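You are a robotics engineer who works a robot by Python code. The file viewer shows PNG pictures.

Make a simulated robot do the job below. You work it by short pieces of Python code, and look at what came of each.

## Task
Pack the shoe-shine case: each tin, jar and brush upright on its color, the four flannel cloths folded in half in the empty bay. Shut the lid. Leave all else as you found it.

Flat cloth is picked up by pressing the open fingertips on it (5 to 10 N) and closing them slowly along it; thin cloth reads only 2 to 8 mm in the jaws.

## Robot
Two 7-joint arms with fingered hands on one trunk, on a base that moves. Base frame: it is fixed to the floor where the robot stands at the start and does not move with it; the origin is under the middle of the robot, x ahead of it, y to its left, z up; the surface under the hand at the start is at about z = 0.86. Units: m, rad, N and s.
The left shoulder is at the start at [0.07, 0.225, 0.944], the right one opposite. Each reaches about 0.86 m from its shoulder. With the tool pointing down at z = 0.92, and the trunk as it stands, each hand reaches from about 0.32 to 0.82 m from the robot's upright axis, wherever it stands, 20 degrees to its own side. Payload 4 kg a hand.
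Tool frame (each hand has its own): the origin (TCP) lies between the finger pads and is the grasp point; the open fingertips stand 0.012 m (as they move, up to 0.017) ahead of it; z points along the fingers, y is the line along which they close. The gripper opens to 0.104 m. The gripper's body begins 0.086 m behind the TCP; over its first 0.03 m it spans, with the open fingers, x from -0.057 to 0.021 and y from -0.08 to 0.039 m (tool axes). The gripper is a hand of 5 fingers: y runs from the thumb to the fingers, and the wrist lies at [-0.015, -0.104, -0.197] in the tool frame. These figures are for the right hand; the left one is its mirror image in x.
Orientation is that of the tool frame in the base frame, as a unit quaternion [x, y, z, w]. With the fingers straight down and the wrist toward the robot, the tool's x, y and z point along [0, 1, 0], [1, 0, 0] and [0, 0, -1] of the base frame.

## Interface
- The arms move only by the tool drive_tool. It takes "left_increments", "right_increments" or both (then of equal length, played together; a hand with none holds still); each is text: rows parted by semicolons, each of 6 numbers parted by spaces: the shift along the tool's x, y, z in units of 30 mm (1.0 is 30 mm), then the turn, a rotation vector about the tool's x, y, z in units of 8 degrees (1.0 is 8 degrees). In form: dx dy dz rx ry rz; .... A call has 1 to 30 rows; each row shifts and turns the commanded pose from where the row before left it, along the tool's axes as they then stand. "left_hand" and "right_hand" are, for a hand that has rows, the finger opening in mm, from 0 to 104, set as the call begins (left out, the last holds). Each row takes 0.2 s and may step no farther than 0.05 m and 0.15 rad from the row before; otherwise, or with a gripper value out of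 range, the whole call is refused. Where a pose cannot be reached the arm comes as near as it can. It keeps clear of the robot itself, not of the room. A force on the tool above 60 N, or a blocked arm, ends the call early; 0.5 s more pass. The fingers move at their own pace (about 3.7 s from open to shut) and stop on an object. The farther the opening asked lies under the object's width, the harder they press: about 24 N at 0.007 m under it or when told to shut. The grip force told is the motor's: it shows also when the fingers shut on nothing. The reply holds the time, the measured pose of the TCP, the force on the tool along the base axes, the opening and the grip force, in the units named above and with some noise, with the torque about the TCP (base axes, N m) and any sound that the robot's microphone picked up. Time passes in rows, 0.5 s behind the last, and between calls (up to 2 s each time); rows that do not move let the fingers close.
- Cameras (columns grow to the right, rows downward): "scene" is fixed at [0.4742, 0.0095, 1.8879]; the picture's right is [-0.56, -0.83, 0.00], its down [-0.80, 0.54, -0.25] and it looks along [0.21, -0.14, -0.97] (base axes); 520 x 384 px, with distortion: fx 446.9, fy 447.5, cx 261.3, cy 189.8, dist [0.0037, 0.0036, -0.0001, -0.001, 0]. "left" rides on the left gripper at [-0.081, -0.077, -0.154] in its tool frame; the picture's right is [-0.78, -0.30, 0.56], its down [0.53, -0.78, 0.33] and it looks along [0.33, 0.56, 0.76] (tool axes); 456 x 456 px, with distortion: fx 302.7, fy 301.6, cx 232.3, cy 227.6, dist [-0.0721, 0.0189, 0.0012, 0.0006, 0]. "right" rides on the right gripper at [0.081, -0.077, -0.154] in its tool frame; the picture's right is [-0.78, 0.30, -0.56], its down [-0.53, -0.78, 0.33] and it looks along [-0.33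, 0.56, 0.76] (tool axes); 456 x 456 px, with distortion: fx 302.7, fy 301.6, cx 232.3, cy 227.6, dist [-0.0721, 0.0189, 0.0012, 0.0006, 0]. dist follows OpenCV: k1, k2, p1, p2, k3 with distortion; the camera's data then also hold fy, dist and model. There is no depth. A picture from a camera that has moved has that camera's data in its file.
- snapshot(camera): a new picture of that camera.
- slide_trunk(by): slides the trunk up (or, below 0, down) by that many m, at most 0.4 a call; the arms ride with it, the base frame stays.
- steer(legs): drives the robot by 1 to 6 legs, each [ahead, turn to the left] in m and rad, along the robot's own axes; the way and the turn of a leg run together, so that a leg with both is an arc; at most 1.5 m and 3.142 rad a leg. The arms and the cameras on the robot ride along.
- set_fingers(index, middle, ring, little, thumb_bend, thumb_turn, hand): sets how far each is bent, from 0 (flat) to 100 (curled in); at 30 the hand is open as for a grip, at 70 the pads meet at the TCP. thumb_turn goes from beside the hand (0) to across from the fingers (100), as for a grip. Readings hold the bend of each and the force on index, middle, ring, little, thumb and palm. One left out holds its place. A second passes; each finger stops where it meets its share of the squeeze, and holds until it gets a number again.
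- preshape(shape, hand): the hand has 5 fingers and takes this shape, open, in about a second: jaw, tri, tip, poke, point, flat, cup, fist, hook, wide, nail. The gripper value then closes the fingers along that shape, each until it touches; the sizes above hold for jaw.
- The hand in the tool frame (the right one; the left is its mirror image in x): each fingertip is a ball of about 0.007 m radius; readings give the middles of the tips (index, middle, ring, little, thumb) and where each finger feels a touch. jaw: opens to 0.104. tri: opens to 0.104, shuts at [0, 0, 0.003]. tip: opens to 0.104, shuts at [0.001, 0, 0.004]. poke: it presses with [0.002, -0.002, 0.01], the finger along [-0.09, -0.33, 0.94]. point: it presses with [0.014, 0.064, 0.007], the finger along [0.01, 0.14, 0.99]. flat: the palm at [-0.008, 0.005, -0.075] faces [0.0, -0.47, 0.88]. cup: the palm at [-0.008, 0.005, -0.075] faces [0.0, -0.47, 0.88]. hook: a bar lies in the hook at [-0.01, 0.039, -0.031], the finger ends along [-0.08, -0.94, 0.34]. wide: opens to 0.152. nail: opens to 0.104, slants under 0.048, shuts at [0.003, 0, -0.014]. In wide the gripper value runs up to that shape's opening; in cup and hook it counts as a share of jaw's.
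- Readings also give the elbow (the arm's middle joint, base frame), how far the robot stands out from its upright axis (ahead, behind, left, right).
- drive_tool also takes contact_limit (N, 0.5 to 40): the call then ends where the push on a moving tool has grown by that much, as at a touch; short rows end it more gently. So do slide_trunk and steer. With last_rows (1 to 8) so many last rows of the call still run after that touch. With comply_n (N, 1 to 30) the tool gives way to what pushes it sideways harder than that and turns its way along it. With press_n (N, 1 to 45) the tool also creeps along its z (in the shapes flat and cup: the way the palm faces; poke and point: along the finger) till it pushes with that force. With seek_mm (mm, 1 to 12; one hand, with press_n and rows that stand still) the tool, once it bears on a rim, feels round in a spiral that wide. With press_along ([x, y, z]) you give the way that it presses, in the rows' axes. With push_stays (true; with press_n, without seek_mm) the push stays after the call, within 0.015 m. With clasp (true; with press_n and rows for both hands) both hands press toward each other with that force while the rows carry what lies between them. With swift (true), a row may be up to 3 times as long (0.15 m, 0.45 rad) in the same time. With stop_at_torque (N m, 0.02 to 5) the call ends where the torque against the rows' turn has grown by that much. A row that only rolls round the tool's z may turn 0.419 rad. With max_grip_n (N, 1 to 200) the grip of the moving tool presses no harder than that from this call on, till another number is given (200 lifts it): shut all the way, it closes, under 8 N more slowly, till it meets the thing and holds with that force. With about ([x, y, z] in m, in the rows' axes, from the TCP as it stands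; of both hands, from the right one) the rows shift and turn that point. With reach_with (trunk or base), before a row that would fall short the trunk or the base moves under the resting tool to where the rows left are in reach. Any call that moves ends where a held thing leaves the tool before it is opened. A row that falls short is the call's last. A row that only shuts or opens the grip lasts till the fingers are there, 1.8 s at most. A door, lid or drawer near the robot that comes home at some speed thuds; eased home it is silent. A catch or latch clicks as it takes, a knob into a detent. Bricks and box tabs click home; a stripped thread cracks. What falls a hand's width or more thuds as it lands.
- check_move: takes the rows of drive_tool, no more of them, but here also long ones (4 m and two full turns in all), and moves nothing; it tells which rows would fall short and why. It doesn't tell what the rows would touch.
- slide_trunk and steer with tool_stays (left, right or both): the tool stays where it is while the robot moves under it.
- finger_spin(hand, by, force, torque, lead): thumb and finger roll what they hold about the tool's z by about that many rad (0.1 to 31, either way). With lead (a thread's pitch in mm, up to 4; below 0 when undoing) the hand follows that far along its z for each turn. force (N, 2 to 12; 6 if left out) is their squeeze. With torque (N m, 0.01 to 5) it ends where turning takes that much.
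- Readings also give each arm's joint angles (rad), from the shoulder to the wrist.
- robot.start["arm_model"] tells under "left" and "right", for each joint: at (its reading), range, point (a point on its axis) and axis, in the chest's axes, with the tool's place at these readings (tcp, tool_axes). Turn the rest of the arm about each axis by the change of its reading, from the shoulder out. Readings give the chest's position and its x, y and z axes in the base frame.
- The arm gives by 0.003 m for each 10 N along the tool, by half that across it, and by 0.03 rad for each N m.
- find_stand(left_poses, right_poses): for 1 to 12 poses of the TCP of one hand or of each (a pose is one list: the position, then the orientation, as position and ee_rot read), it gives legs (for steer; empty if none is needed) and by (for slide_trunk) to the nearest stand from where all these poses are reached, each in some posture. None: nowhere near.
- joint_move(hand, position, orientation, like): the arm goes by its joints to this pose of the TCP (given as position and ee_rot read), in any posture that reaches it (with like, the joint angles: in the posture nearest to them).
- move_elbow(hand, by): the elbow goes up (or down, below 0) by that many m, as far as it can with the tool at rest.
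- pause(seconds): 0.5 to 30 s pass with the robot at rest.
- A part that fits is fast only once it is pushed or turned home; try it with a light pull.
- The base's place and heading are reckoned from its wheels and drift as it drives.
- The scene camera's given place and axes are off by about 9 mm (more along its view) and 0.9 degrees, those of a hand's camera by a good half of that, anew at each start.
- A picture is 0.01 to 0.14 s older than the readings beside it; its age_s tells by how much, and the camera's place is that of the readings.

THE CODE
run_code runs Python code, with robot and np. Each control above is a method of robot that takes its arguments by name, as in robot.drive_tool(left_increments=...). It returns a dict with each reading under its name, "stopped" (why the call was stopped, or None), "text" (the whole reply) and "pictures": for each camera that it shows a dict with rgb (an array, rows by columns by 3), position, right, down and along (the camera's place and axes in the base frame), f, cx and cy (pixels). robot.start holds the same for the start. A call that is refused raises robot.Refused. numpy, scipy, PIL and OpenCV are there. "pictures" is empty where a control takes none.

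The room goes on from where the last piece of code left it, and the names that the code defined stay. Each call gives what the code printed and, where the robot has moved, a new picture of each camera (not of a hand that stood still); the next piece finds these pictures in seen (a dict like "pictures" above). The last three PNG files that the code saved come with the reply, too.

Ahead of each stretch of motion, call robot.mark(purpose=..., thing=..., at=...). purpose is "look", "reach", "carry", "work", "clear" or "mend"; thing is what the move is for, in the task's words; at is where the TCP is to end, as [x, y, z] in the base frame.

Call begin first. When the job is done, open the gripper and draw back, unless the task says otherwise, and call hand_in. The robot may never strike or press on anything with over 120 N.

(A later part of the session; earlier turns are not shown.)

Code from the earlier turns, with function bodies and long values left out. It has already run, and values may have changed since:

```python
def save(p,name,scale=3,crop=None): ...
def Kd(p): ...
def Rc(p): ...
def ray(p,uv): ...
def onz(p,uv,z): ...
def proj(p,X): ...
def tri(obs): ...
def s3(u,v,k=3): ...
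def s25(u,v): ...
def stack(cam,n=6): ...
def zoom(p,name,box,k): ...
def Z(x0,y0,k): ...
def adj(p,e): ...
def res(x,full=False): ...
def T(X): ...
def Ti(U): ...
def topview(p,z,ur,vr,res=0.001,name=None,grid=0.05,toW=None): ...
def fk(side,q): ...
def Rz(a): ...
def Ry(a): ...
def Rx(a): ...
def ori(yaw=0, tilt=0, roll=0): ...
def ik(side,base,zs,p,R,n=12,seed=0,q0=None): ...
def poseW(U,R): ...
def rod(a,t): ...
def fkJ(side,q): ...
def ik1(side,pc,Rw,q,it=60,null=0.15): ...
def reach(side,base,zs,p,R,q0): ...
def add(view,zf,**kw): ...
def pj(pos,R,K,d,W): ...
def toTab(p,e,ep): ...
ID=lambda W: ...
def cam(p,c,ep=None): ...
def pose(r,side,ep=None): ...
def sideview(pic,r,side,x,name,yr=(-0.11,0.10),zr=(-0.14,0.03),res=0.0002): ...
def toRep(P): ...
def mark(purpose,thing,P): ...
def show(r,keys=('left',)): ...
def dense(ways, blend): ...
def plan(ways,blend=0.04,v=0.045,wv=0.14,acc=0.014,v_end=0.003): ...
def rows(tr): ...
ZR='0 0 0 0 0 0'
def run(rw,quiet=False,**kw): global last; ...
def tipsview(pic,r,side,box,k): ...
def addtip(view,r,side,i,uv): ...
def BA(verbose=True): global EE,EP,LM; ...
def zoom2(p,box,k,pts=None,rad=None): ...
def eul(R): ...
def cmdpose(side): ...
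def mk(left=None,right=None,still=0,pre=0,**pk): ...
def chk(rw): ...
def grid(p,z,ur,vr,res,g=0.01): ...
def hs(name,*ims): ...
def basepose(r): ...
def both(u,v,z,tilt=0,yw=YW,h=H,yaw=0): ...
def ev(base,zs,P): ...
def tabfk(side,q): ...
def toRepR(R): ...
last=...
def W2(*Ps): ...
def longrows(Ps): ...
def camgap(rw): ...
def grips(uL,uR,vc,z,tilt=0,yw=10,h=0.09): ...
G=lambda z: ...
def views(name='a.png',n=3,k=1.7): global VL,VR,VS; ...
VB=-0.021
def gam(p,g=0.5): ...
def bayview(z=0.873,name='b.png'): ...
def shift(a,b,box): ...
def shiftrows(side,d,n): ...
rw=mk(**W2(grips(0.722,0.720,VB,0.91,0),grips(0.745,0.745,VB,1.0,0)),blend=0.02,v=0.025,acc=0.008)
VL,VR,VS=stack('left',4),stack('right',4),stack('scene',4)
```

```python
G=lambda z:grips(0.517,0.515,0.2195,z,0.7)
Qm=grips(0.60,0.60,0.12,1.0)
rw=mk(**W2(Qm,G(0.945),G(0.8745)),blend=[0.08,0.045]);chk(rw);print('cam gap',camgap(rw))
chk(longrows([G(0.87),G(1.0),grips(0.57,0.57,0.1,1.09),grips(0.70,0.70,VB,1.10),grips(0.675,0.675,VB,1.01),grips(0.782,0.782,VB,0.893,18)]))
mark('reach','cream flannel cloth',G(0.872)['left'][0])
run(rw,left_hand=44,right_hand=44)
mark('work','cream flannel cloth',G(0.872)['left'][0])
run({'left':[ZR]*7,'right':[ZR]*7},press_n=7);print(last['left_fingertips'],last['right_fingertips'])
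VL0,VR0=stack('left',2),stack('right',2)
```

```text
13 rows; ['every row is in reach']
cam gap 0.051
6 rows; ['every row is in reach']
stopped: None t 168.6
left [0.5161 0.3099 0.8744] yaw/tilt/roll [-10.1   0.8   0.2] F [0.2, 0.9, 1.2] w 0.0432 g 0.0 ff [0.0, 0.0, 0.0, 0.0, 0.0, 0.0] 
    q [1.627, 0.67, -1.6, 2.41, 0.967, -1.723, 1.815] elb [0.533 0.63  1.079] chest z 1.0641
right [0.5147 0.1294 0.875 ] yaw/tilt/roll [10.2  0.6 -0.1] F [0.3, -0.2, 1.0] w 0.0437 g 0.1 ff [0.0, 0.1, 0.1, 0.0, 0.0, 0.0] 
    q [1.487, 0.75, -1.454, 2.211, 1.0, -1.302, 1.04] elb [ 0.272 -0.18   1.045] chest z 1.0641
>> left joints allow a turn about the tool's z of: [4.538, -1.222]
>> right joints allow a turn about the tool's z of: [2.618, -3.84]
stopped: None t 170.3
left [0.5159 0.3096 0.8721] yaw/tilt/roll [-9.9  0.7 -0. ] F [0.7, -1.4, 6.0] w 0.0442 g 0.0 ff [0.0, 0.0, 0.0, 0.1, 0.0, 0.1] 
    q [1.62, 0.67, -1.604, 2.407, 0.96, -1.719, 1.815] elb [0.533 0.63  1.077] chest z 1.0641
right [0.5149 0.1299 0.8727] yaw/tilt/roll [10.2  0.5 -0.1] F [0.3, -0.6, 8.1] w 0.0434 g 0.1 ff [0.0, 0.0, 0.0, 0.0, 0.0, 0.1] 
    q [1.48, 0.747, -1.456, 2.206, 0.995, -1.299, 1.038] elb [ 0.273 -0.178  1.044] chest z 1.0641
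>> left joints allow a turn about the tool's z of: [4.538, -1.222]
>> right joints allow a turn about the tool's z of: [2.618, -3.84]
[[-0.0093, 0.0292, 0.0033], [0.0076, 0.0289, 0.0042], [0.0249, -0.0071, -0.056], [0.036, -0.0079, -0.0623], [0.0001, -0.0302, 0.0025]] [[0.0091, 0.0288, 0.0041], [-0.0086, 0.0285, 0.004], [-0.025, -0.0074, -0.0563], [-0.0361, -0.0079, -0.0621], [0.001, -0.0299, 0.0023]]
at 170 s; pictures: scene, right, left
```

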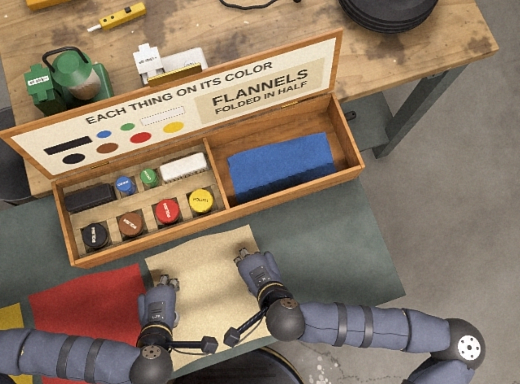

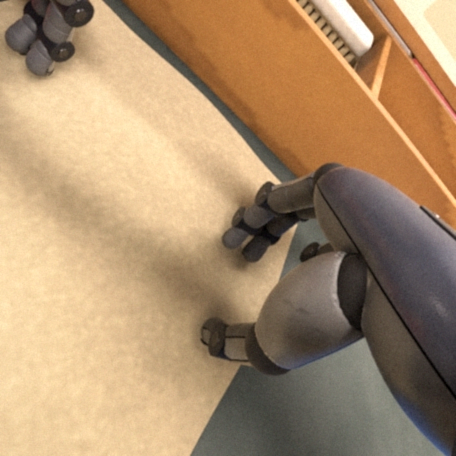

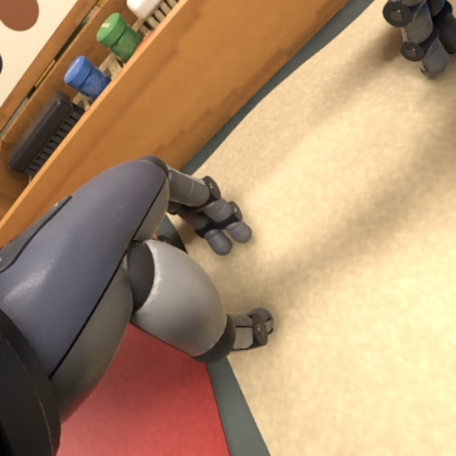

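```python
run({'left':[ZR]*2,'right':[ZR]*2},press_n=7,left_hand=0,right_hand=0,max_grip_n=18);print(last['left_fingertips'],last['right_fingertips'])
VL,VR,VS=stack('left',3),stack('right',3),stack('scene',3)
def clothview(vc,name='b.png',before=None):
    rr=((0.36,0.66),(vc-0.15,vc+0.15));ims=[grid(cam(V,c,ep),0.8615,*rr,0.0006,0.02) for V,c,ep in ((VL,'l',None),(VR,'r',None),(VS,'s',0))]
    hs(name,*ims)
clothview(0.22)
```

```text
stopped: None t 173.8
left [0.5159 0.3096 0.8711] yaw/tilt/roll [-9.9  1.   0. ] F [2.1, 0.1, 7.5] w 0.0 g 18.2 ff [0.0, 0.0, 0.0, 0.0, 0.0, 0.0] 
    q [1.616, 0.67, -1.607, 2.409, 0.949, -1.719, 1.817] elb [0.533 0.63  1.076] chest z 1.0641
right [0.5129 0.1297 0.8703] yaw/tilt/roll [10.2  0.6 -0.1] F [-1.9, -0.8, 6.7] w 0.0 g 18.1 ff [0.0, 0.1, 0.0, 0.0, 0.1, 0.1] 
    q [1.475, 0.75, -1.457, 2.213, 0.986, -1.297, 1.042] elb [ 0.272 -0.18   1.042] chest z 1.0641
>> left joints allow a turn about the tool's z of: [4.538, -1.222]
>> right joints allow a turn about the tool's z of: [2.618, -3.84]
[[-0.0071, -0.0036, 0.0017], [0.0091, -0.0026, 0.0016], [0.025, -0.0052, -0.0653], [0.0371, -0.0056, -0.0701], [-0.0009, -0.012, 0.0016]] [[0.0094, -0.0042, 0.0022], [-0.0082, -0.0059, 0.0016], [-0.0248, -0.0048, -0.0645], [-0.0373, -0.0053, -0.0702], [0.0013, -0.01, 0.0015]]
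at 174 s; pictures: scene, right, left, b.png
```

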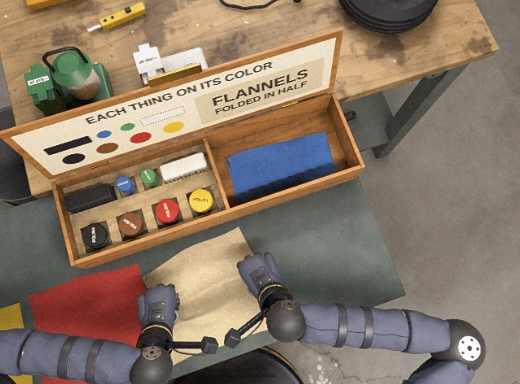

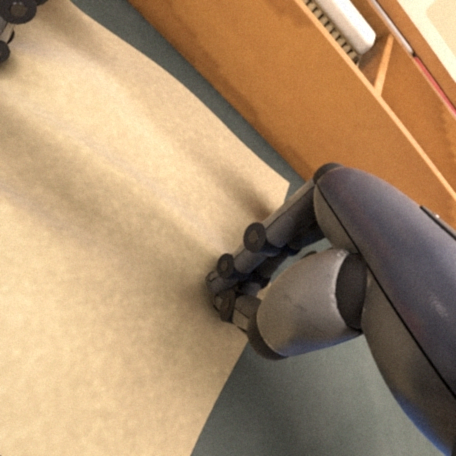

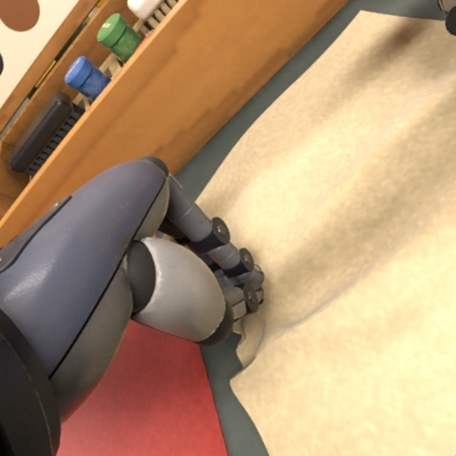

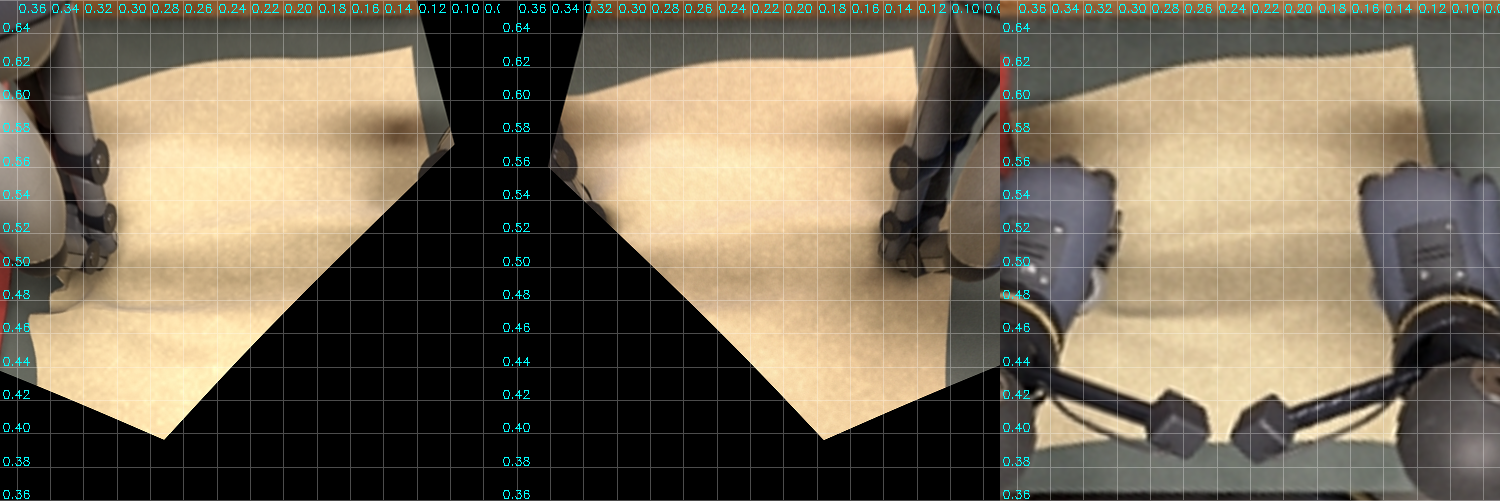

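```python
VL,VR=stack('left',6),stack('right',6)
hs('a.png',zoom2(gam(VL,1.3),(180,220,340,420),5),zoom2(gam(VR,1.0),(140,220,300,420),5))
hs('c.png',zoom2(gam(VL0,1.3),(180,200,340,400),4),zoom2(gam(VR0,1.0),(140,200,300,400),4))
```

```text
at 174 s; pictures: a.png, z.png, c.png
```

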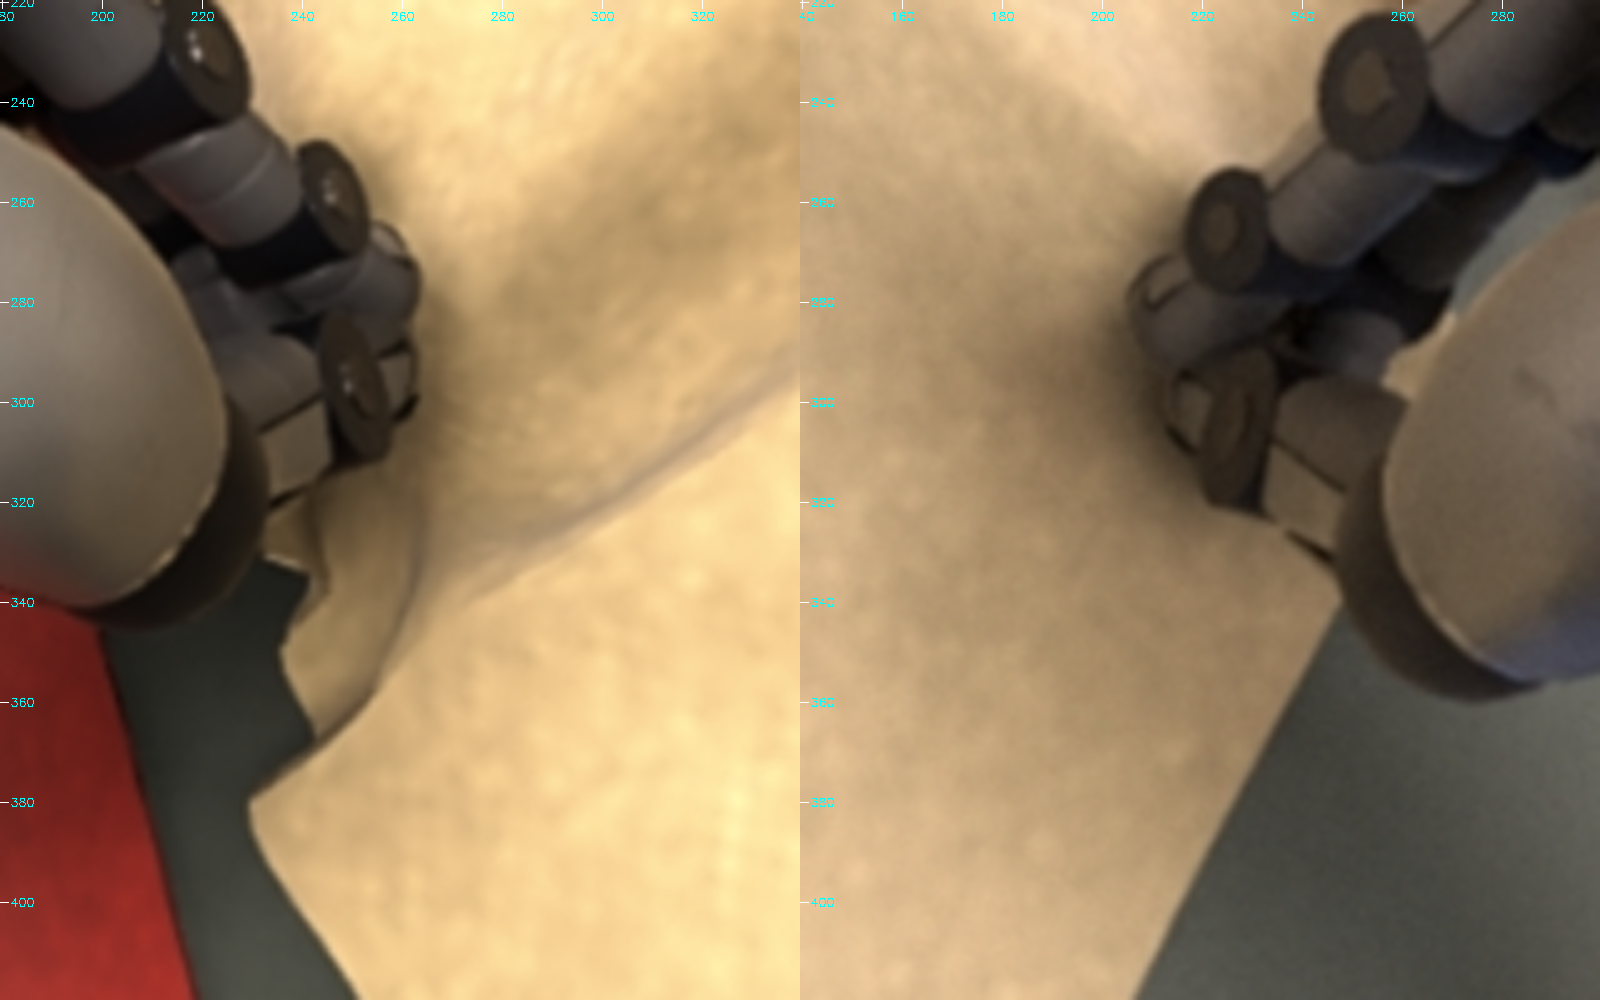

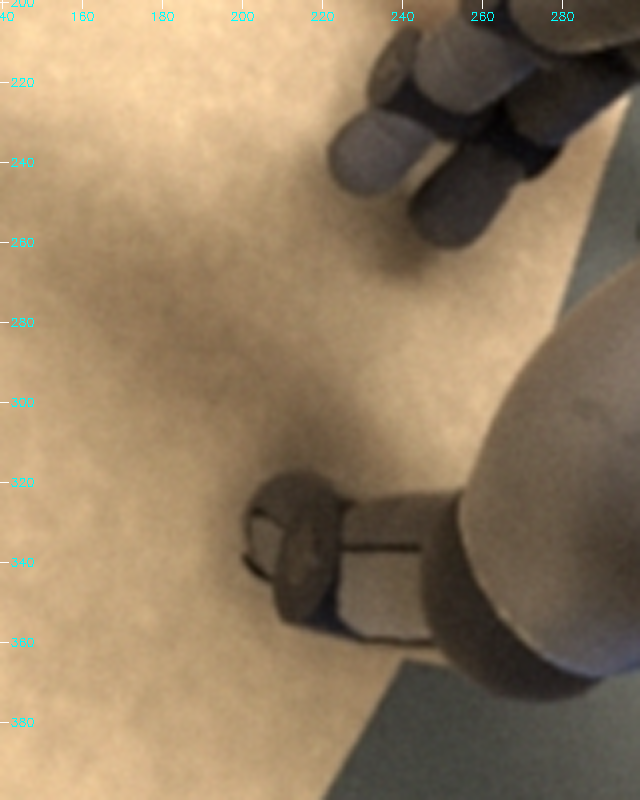

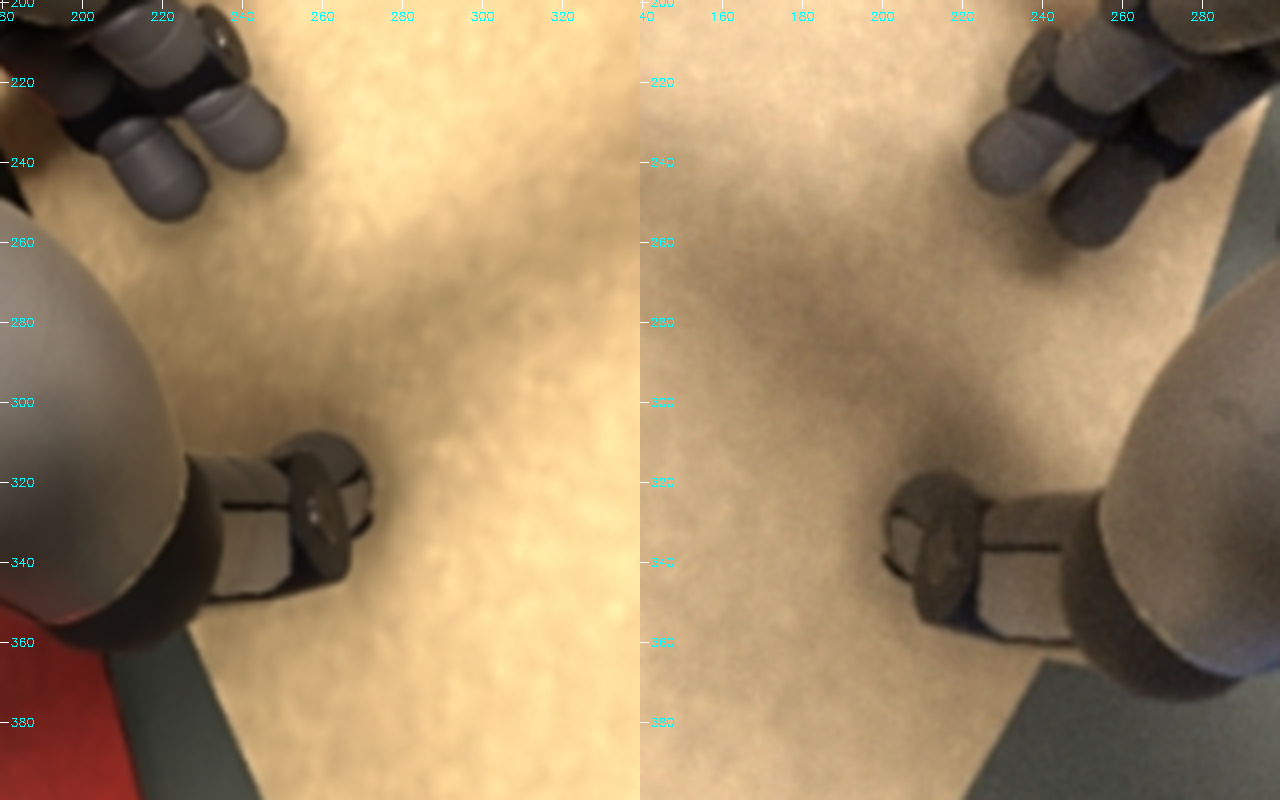

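```python
mark('mend','cream flannel cloth',[0.50,0.31,0.872])
rw=mk(**W2(grips(0.516,0.514,0.2195,0.884,0.7),grips(0.503,0.511,0.223,0.892,0.7)),blend=0.004,v=0.006,acc=0.004,still=6)
run(rw,left_hand=66,right_hand=66)
VL,VR,VS=stack('left',4),stack('right',4),stack('scene',4)
clothview(0.225);hs('a.png',zoom2(gam(VL,1.3),(150,0,456,456),2.4),zoom2(gam(VR,1.0),(0,0,306,456),2.4))
```

```text
stopped: None t 176.4
left [0.5028 0.313  0.8918] yaw/tilt/roll [-10.1   0.8   0.2] F [2.6, -0.4, 0.4] w 0.0662 g 0.1 ff [0.1, 0.1, 0.0, 0.0, 0.0, 0.0] 
    q [1.653, 0.66, -1.55, 2.447, 1.037, -1.772, 1.841] elb [0.534 0.627 1.087] chest z 1.0641
right [0.5105 0.1332 0.8924] yaw/tilt/roll [10.2  0.6 -0.1] F [1.6, 0.2, -2.6] w 0.0648 g 0.1 ff [0.0, 0.0, 0.1, 0.1, 0.1, 0.0] 
    q [1.515, 0.742, -1.421, 2.224, 1.045, -1.339, 1.045] elb [ 0.275 -0.178  1.053] chest z 1.0641
>> left joints allow a turn about the tool's z of: [4.712, -1.222]
>> right joints allow a turn about the tool's z of: [2.618, -3.84]
at 176 s; pictures: scene, right, left, b.png, z.png, a.png
```

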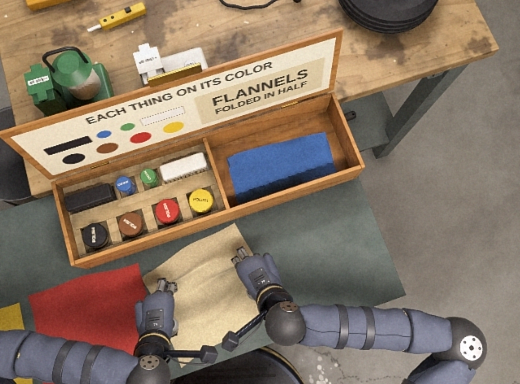

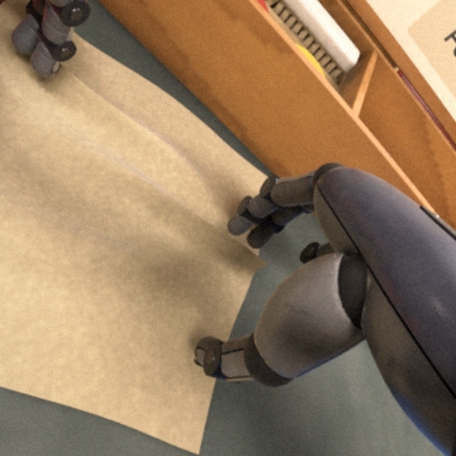

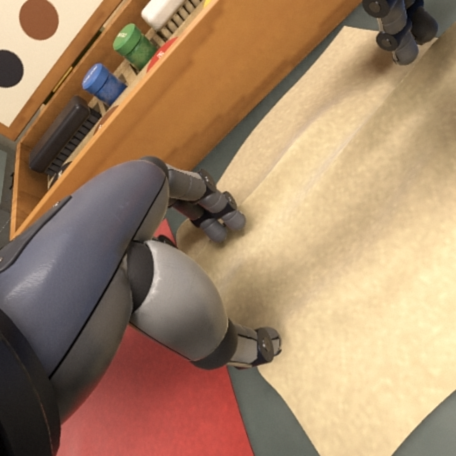

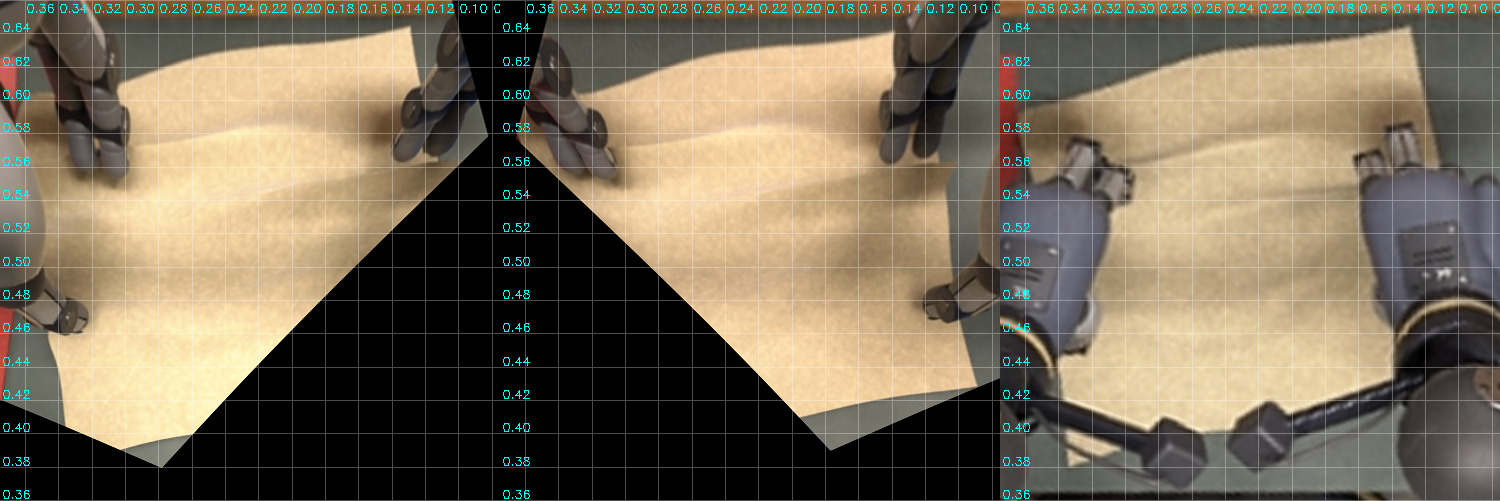

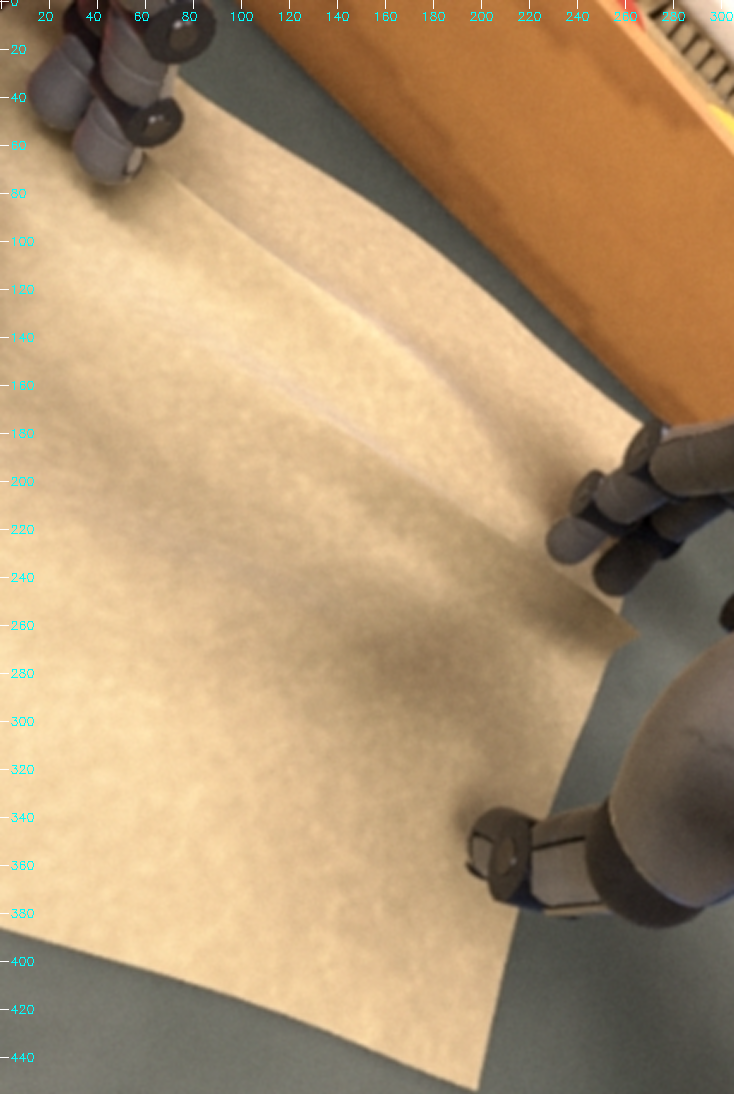

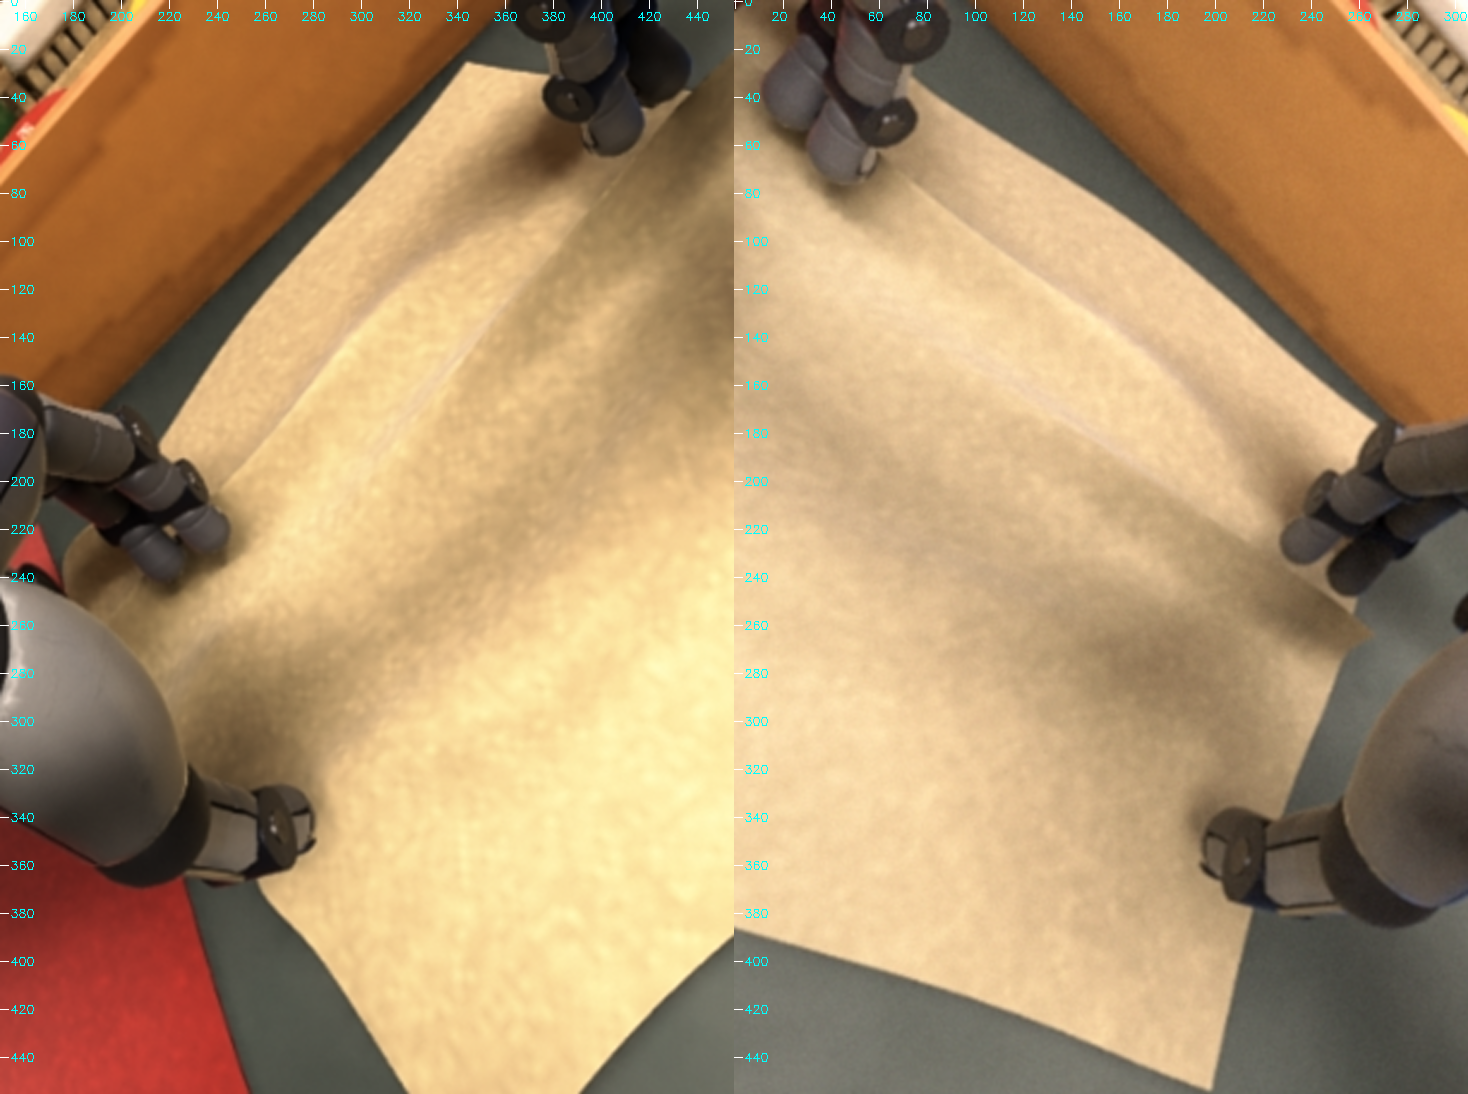

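```python
def pair(c,z,yaw,tilt=0,yw=10,h=0.09):
    d=Rz(yaw)@[0,h,0];c=np.array([c[0],c[1],z]);return {'left':(c+d,ori(yaw-yw,tilt)),'right':(c-d,ori(yaw+yw,tilt))}
rw=mk(**W2(grips(0.503,0.511,0.223,0.915,0.7),pair((0.522,0.238),0.945,9.5)),blend=0.012,v=0.012,acc=0.005);chk(rw);print(camgap(rw))
run(rw)
VL,VR,VS=stack('left',5),stack('right',5),stack('scene',5)
def enh(p,lo=120,hi=255):
    q=dict(p);q['rgb']=np.clip((np.asarray(p['rgb'],float)-lo)*255/(hi-lo),0,255);return q
rr=((0.36,0.66),(0.07,0.39))
hs('b.png',grid(cam(enh(VL,90),'l'),0.863,*rr,0.0004,0.02),grid(cam(enh(VR,70,235),'r'),0.863,*rr,0.0004,0.02))
hs('a.png',zoom2(gam(VL,1.3),(150,0,456,456),2.4),zoom2(gam(VR,1.0),(0,0,306,456),2.4))
print(cam(VL,'l')['position'],cam(VR,'r')['position'])
```

```text
7 rows; ['every row is in reach']
0.051
stopped: None t 179.0
left [0.5072 0.3265 0.9447] yaw/tilt/roll [-0.5 -0.   0.2] F [-1.0, -0.2, -0.3] w 0.0662 g 0.0 ff [0.0, 0.0, 0.1, 0.0, 0.0, 0.0] 
    q [1.922, 0.656, -1.592, 2.393, 1.314, -1.772, 1.967] elb [0.519 0.63  1.157] chest z 1.0634
right [0.5367 0.1487 0.9444] yaw/tilt/roll [19.7 -0.   0. ] F [1.7, 1.0, -1.0] w 0.0648 g 0.0 ff [0.1, 0.0, 0.0, 0.0, 0.1, 0.0] 
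    q [1.6, 0.67, -1.342, 2.065, 1.26, -1.309, 0.787] elb [ 0.293 -0.164  1.076] chest z 1.0634
>> left joints allow a turn about the tool's z of: [4.712, -1.92]
>> right joints allow a turn about the tool's z of: [2.793, -3.491]
[0.4294 0.2526 1.0996] [0.4403 0.1984 1.093 ]
at 179 s; pictures: scene, right, left, b.png, z.png, a.png
```

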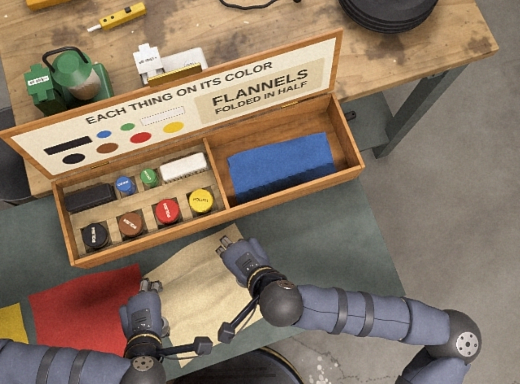

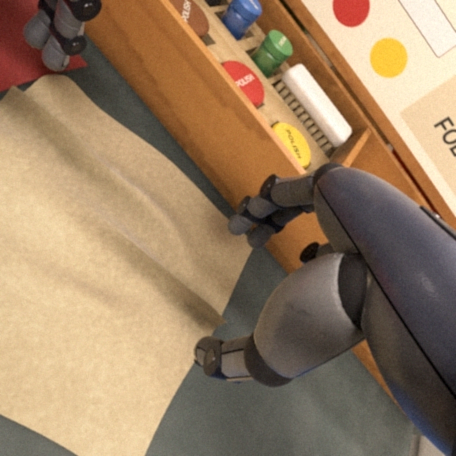

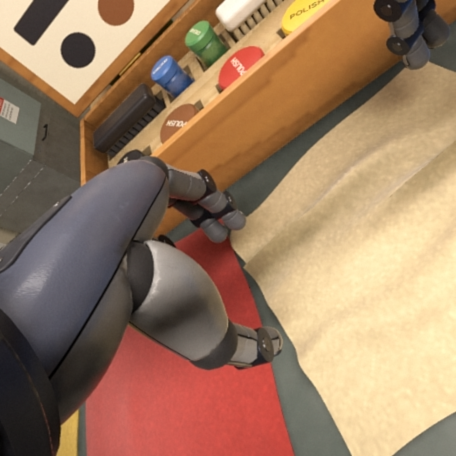

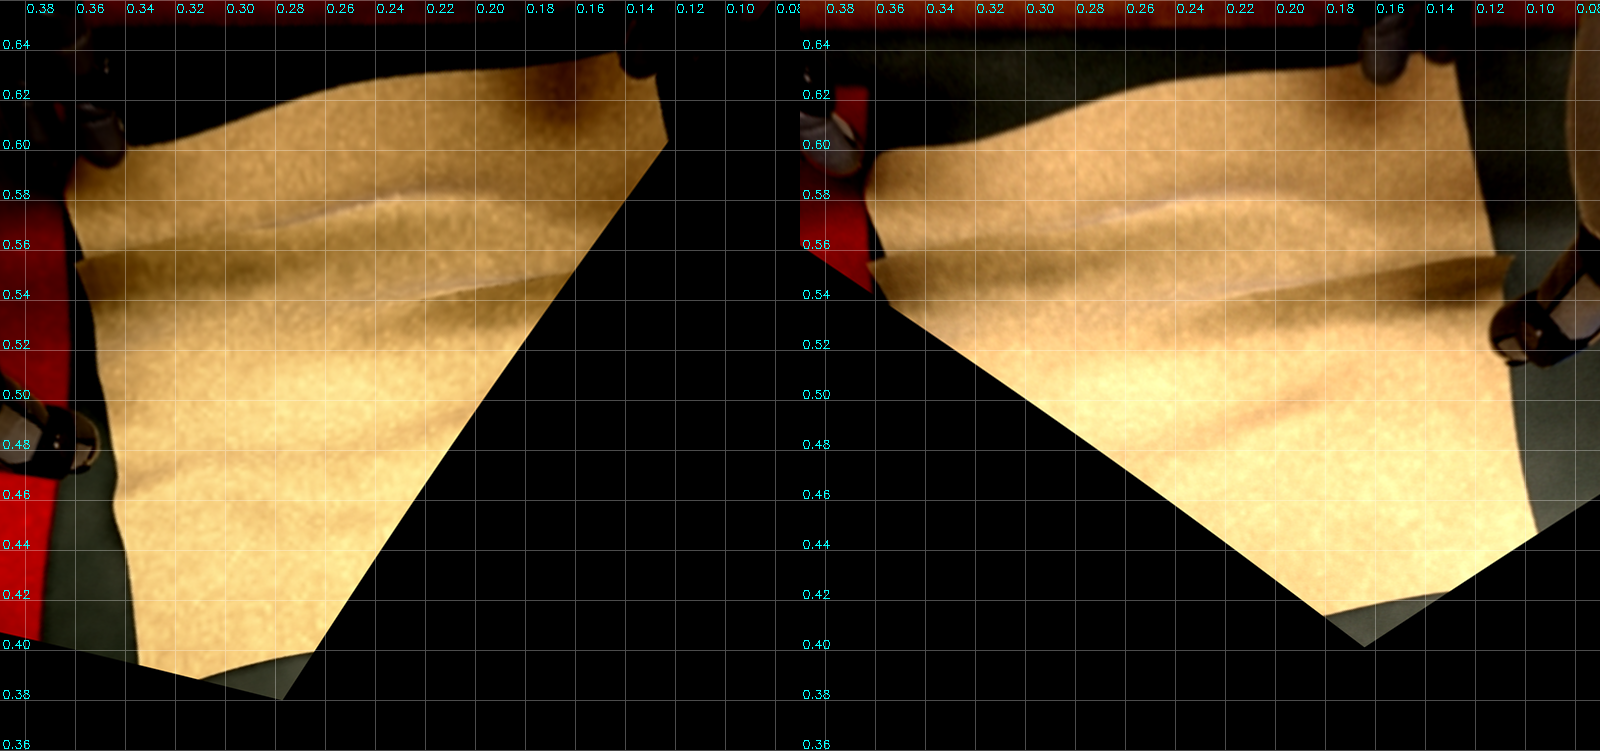

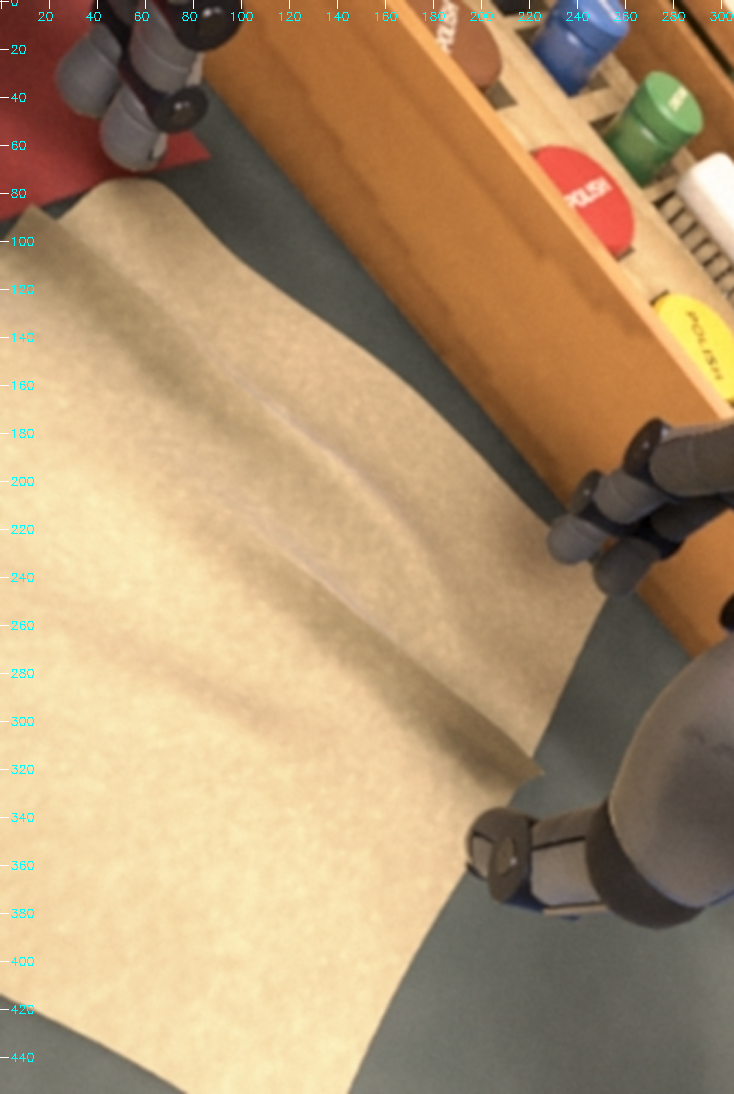

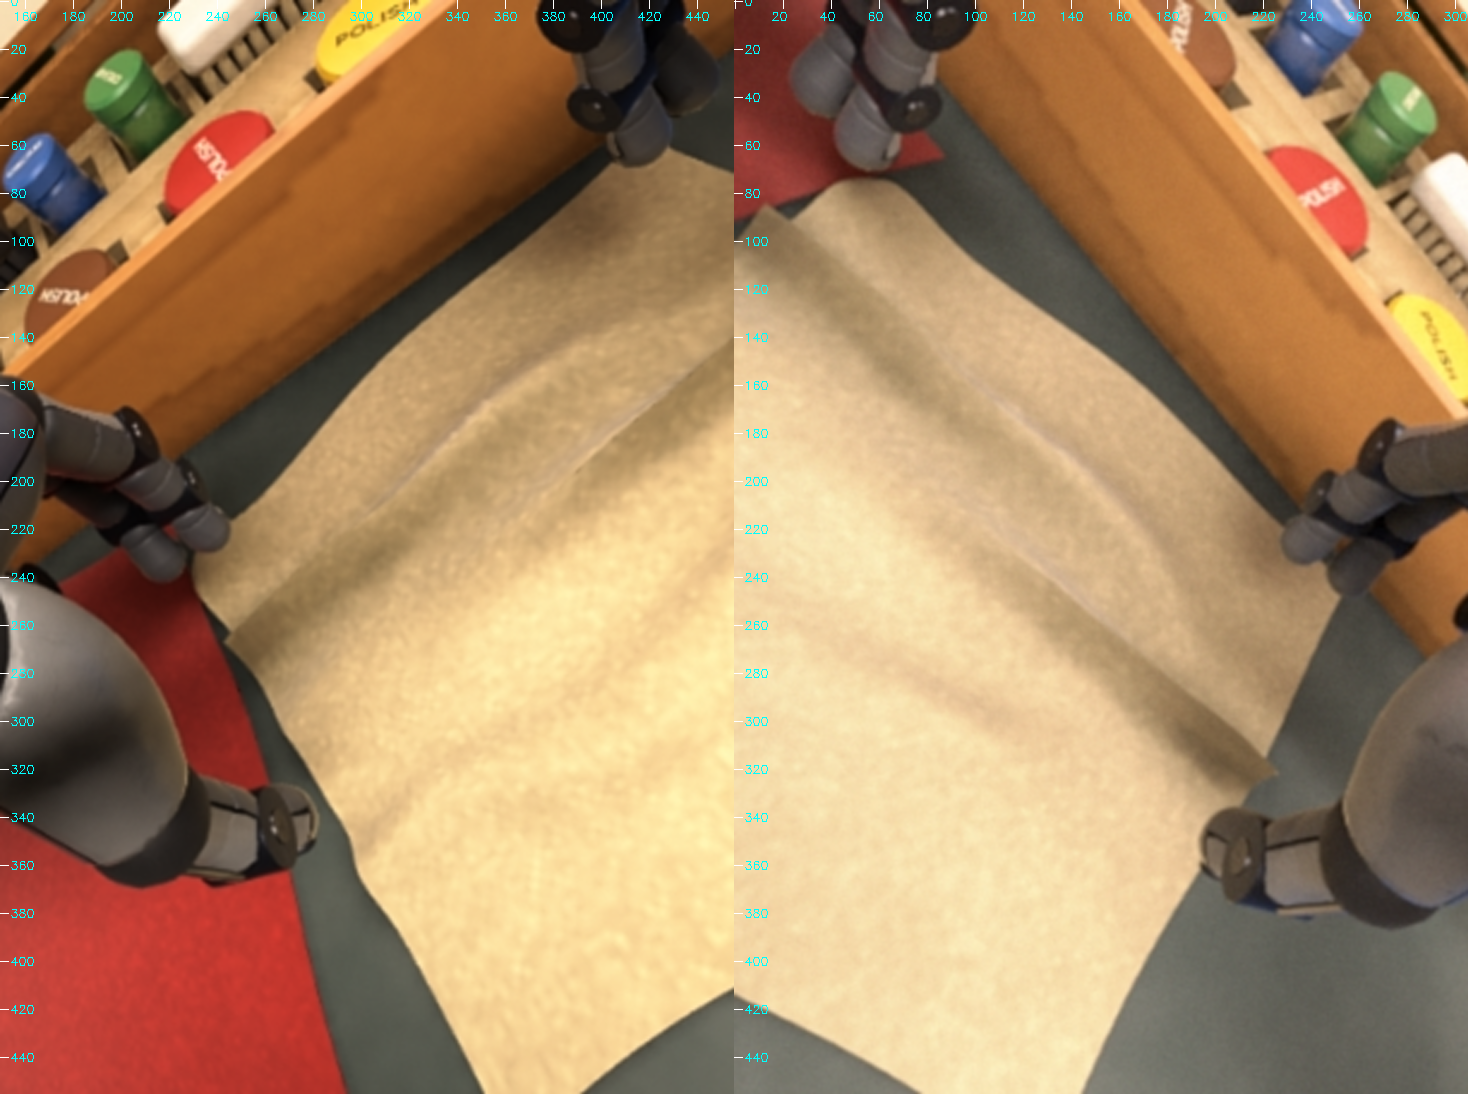

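```python
G=lambda z:pair((0.524,0.229),z,10,1.5,10,0.095)
print(G(0.874))
rw=mk(**W2(G(0.91),G(0.8745)),blend=0.015,v=0.012,acc=0.005);chk(rw);print(camgap(rw))
run(rw,left_hand=41,right_hand=41,quiet=True)
run({'left':[ZR]*7,'right':[ZR]*7},press_n=8);print(last['left_fingertips'],last['right_fingertips'])
VL,VR,VS=stack('left',2),stack('right',2),stack('scene',2);clothview(0.23,'c.png')
```

```text
{'left': (array([0.5075, 0.3226, 0.874 ]), array([[ 0.    ,  0.9997,  0.0262],
       [ 1.    ,  0.    ,  0.    ],
       [ 0.    ,  0.0262, -0.9997]])), 'right': (array([0.5405, 0.1354, 0.874 ]), array([[-0.342 ,  0.9394,  0.0246],
       [ 0.9397,  0.3419,  0.009 ],
       [ 0.    ,  0.0262, -0.9997]]))}
8 rows; ['every row is in reach']
0.051
stopped: None t 182.6
left [0.5066 0.3225 0.8727] yaw/tilt/roll [0.1 1.2 0.1] F [0.5, 0.2, 9.3] w 0.041 g 0.0 ff [0.0, 0.0, 0.0, 0.0, 0.0, 0.0] 
    q [1.778, 0.611, -1.756, 2.429, 1.061, -1.742, 2.091] elb [0.534 0.612 1.119] chest z 1.0639
right [0.5399 0.1358 0.8729] yaw/tilt/roll [20.2  1.1  0.1] F [1.3, 0.0, 8.3] w 0.0413 g 0.1 ff [0.0, 0.1, 0.2, 0.0, 0.0, 0.0] 
    q [1.461, 0.733, -1.433, 2.093, 1.082, -1.168, 0.78] elb [ 0.276 -0.176  1.038] chest z 1.0639
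>> left joints allow a turn about the tool's z of: [4.887, -0.873]
>> right joints allow a turn about the tool's z of: [2.269, -3.491]
[[-0.0082, 0.0271, 0.004], [0.0091, 0.027, 0.0037], [0.0253, -0.0064, -0.0549], [0.0371, -0.0077, -0.0627], [-0.0003, -0.0282, 0.0032]] [[0.009, 0.0285, 0.0047], [-0.009, 0.0277, 0.0039], [-0.025, -0.0074, -0.055], [-0.0364, -0.0076, -0.0624], [-0.0006, -0.028, 0.0026]]
at 183 s; pictures: scene, right, left, c.png
```

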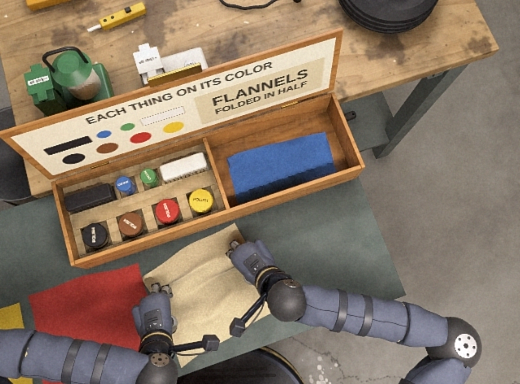

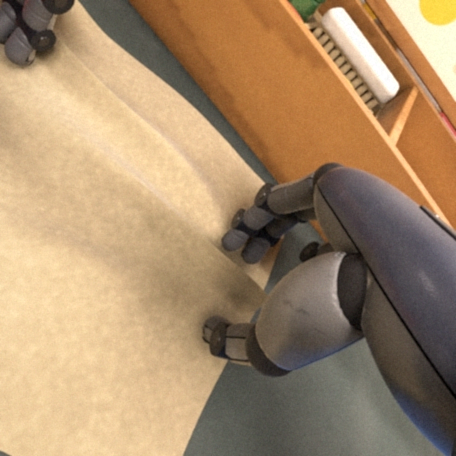

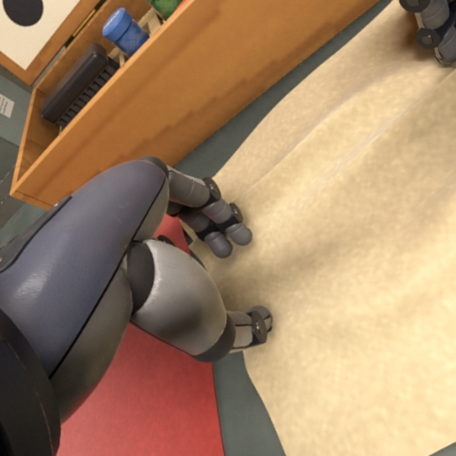

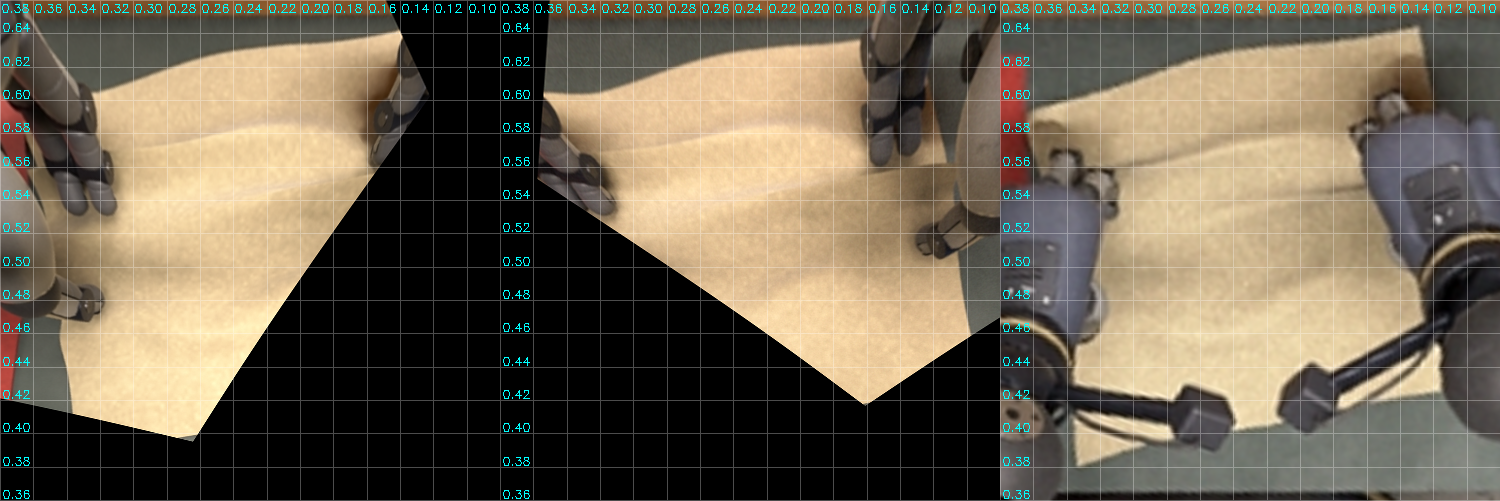

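```python
def sweep(d,n):
    out={}
    for s in ('left','right'):
        R=cmdpose(s)[1];y=R[:,1].copy();y[2]=0;y/=np.linalg.norm(y);out[s]=shiftrows(s,y*d,n)+[ZR]*2
    return out
rw=sweep(0.024,9);print(camgap(rw))
run(rw,press_n=8,left_hand=0,right_hand=0,max_grip_n=18);print(last['left_fingertips'],last['right_fingertips'])
VL,VR,VS=stack('left',4),stack('right',4),stack('scene',4);clothview(0.23,'c.png')
hs('a.png',zoom2(gam(VL,1.3),(150,0,456,456),2.4),zoom2(gam(VR,1.0),(0,0,306,456),2.4))
```

```text
0.054
stopped: None t 185.3
left [0.5307 0.3234 0.8699] yaw/tilt/roll [0.1 1.3 0.2] F [-1.2, 0.9, 1.6] w 0.0019 g 17.9 ff [0.0, 0.0, 0.1, 0.0, 0.1, 0.1] 
    q [1.772, 0.649, -1.768, 2.374, 1.025, -1.695, 2.011] elb [0.531 0.625 1.115] chest z 1.0638
right [0.5619 0.1435 0.8719] yaw/tilt/roll [20.1  1.2  0.2] F [-1.5, -0.2, 7.2] w 0.0 g 18.0 ff [0.0, 0.0, 0.0, 0.1, 0.1, 0.0] 
    q [1.459, 0.672, -1.431, 2.011, 1.084, -1.159, 0.757] elb [ 0.292 -0.164  1.037] chest z 1.0638
>> left joints allow a turn about the tool's z of: [4.712, -1.047]
>> right joints allow a turn about the tool's z of: [2.443, -3.491]
[[-0.0079, -0.0034, 0.0024], [0.0097, -0.0094, -0.0005], [0.0238, -0.0064, -0.0597], [0.0361, -0.0084, -0.0662], [-0.001, -0.0115, 0.0001]] [[0.0068, -0.0053, 0.0022], [-0.0085, -0.005, 0.0009], [-0.0247, -0.0068, -0.0619], [-0.0355, -0.0073, -0.0676], [-0.0003, -0.0194, 0.0024]]
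at 185 s; pictures: scene, right, left, c.png, z.png, a.png
```

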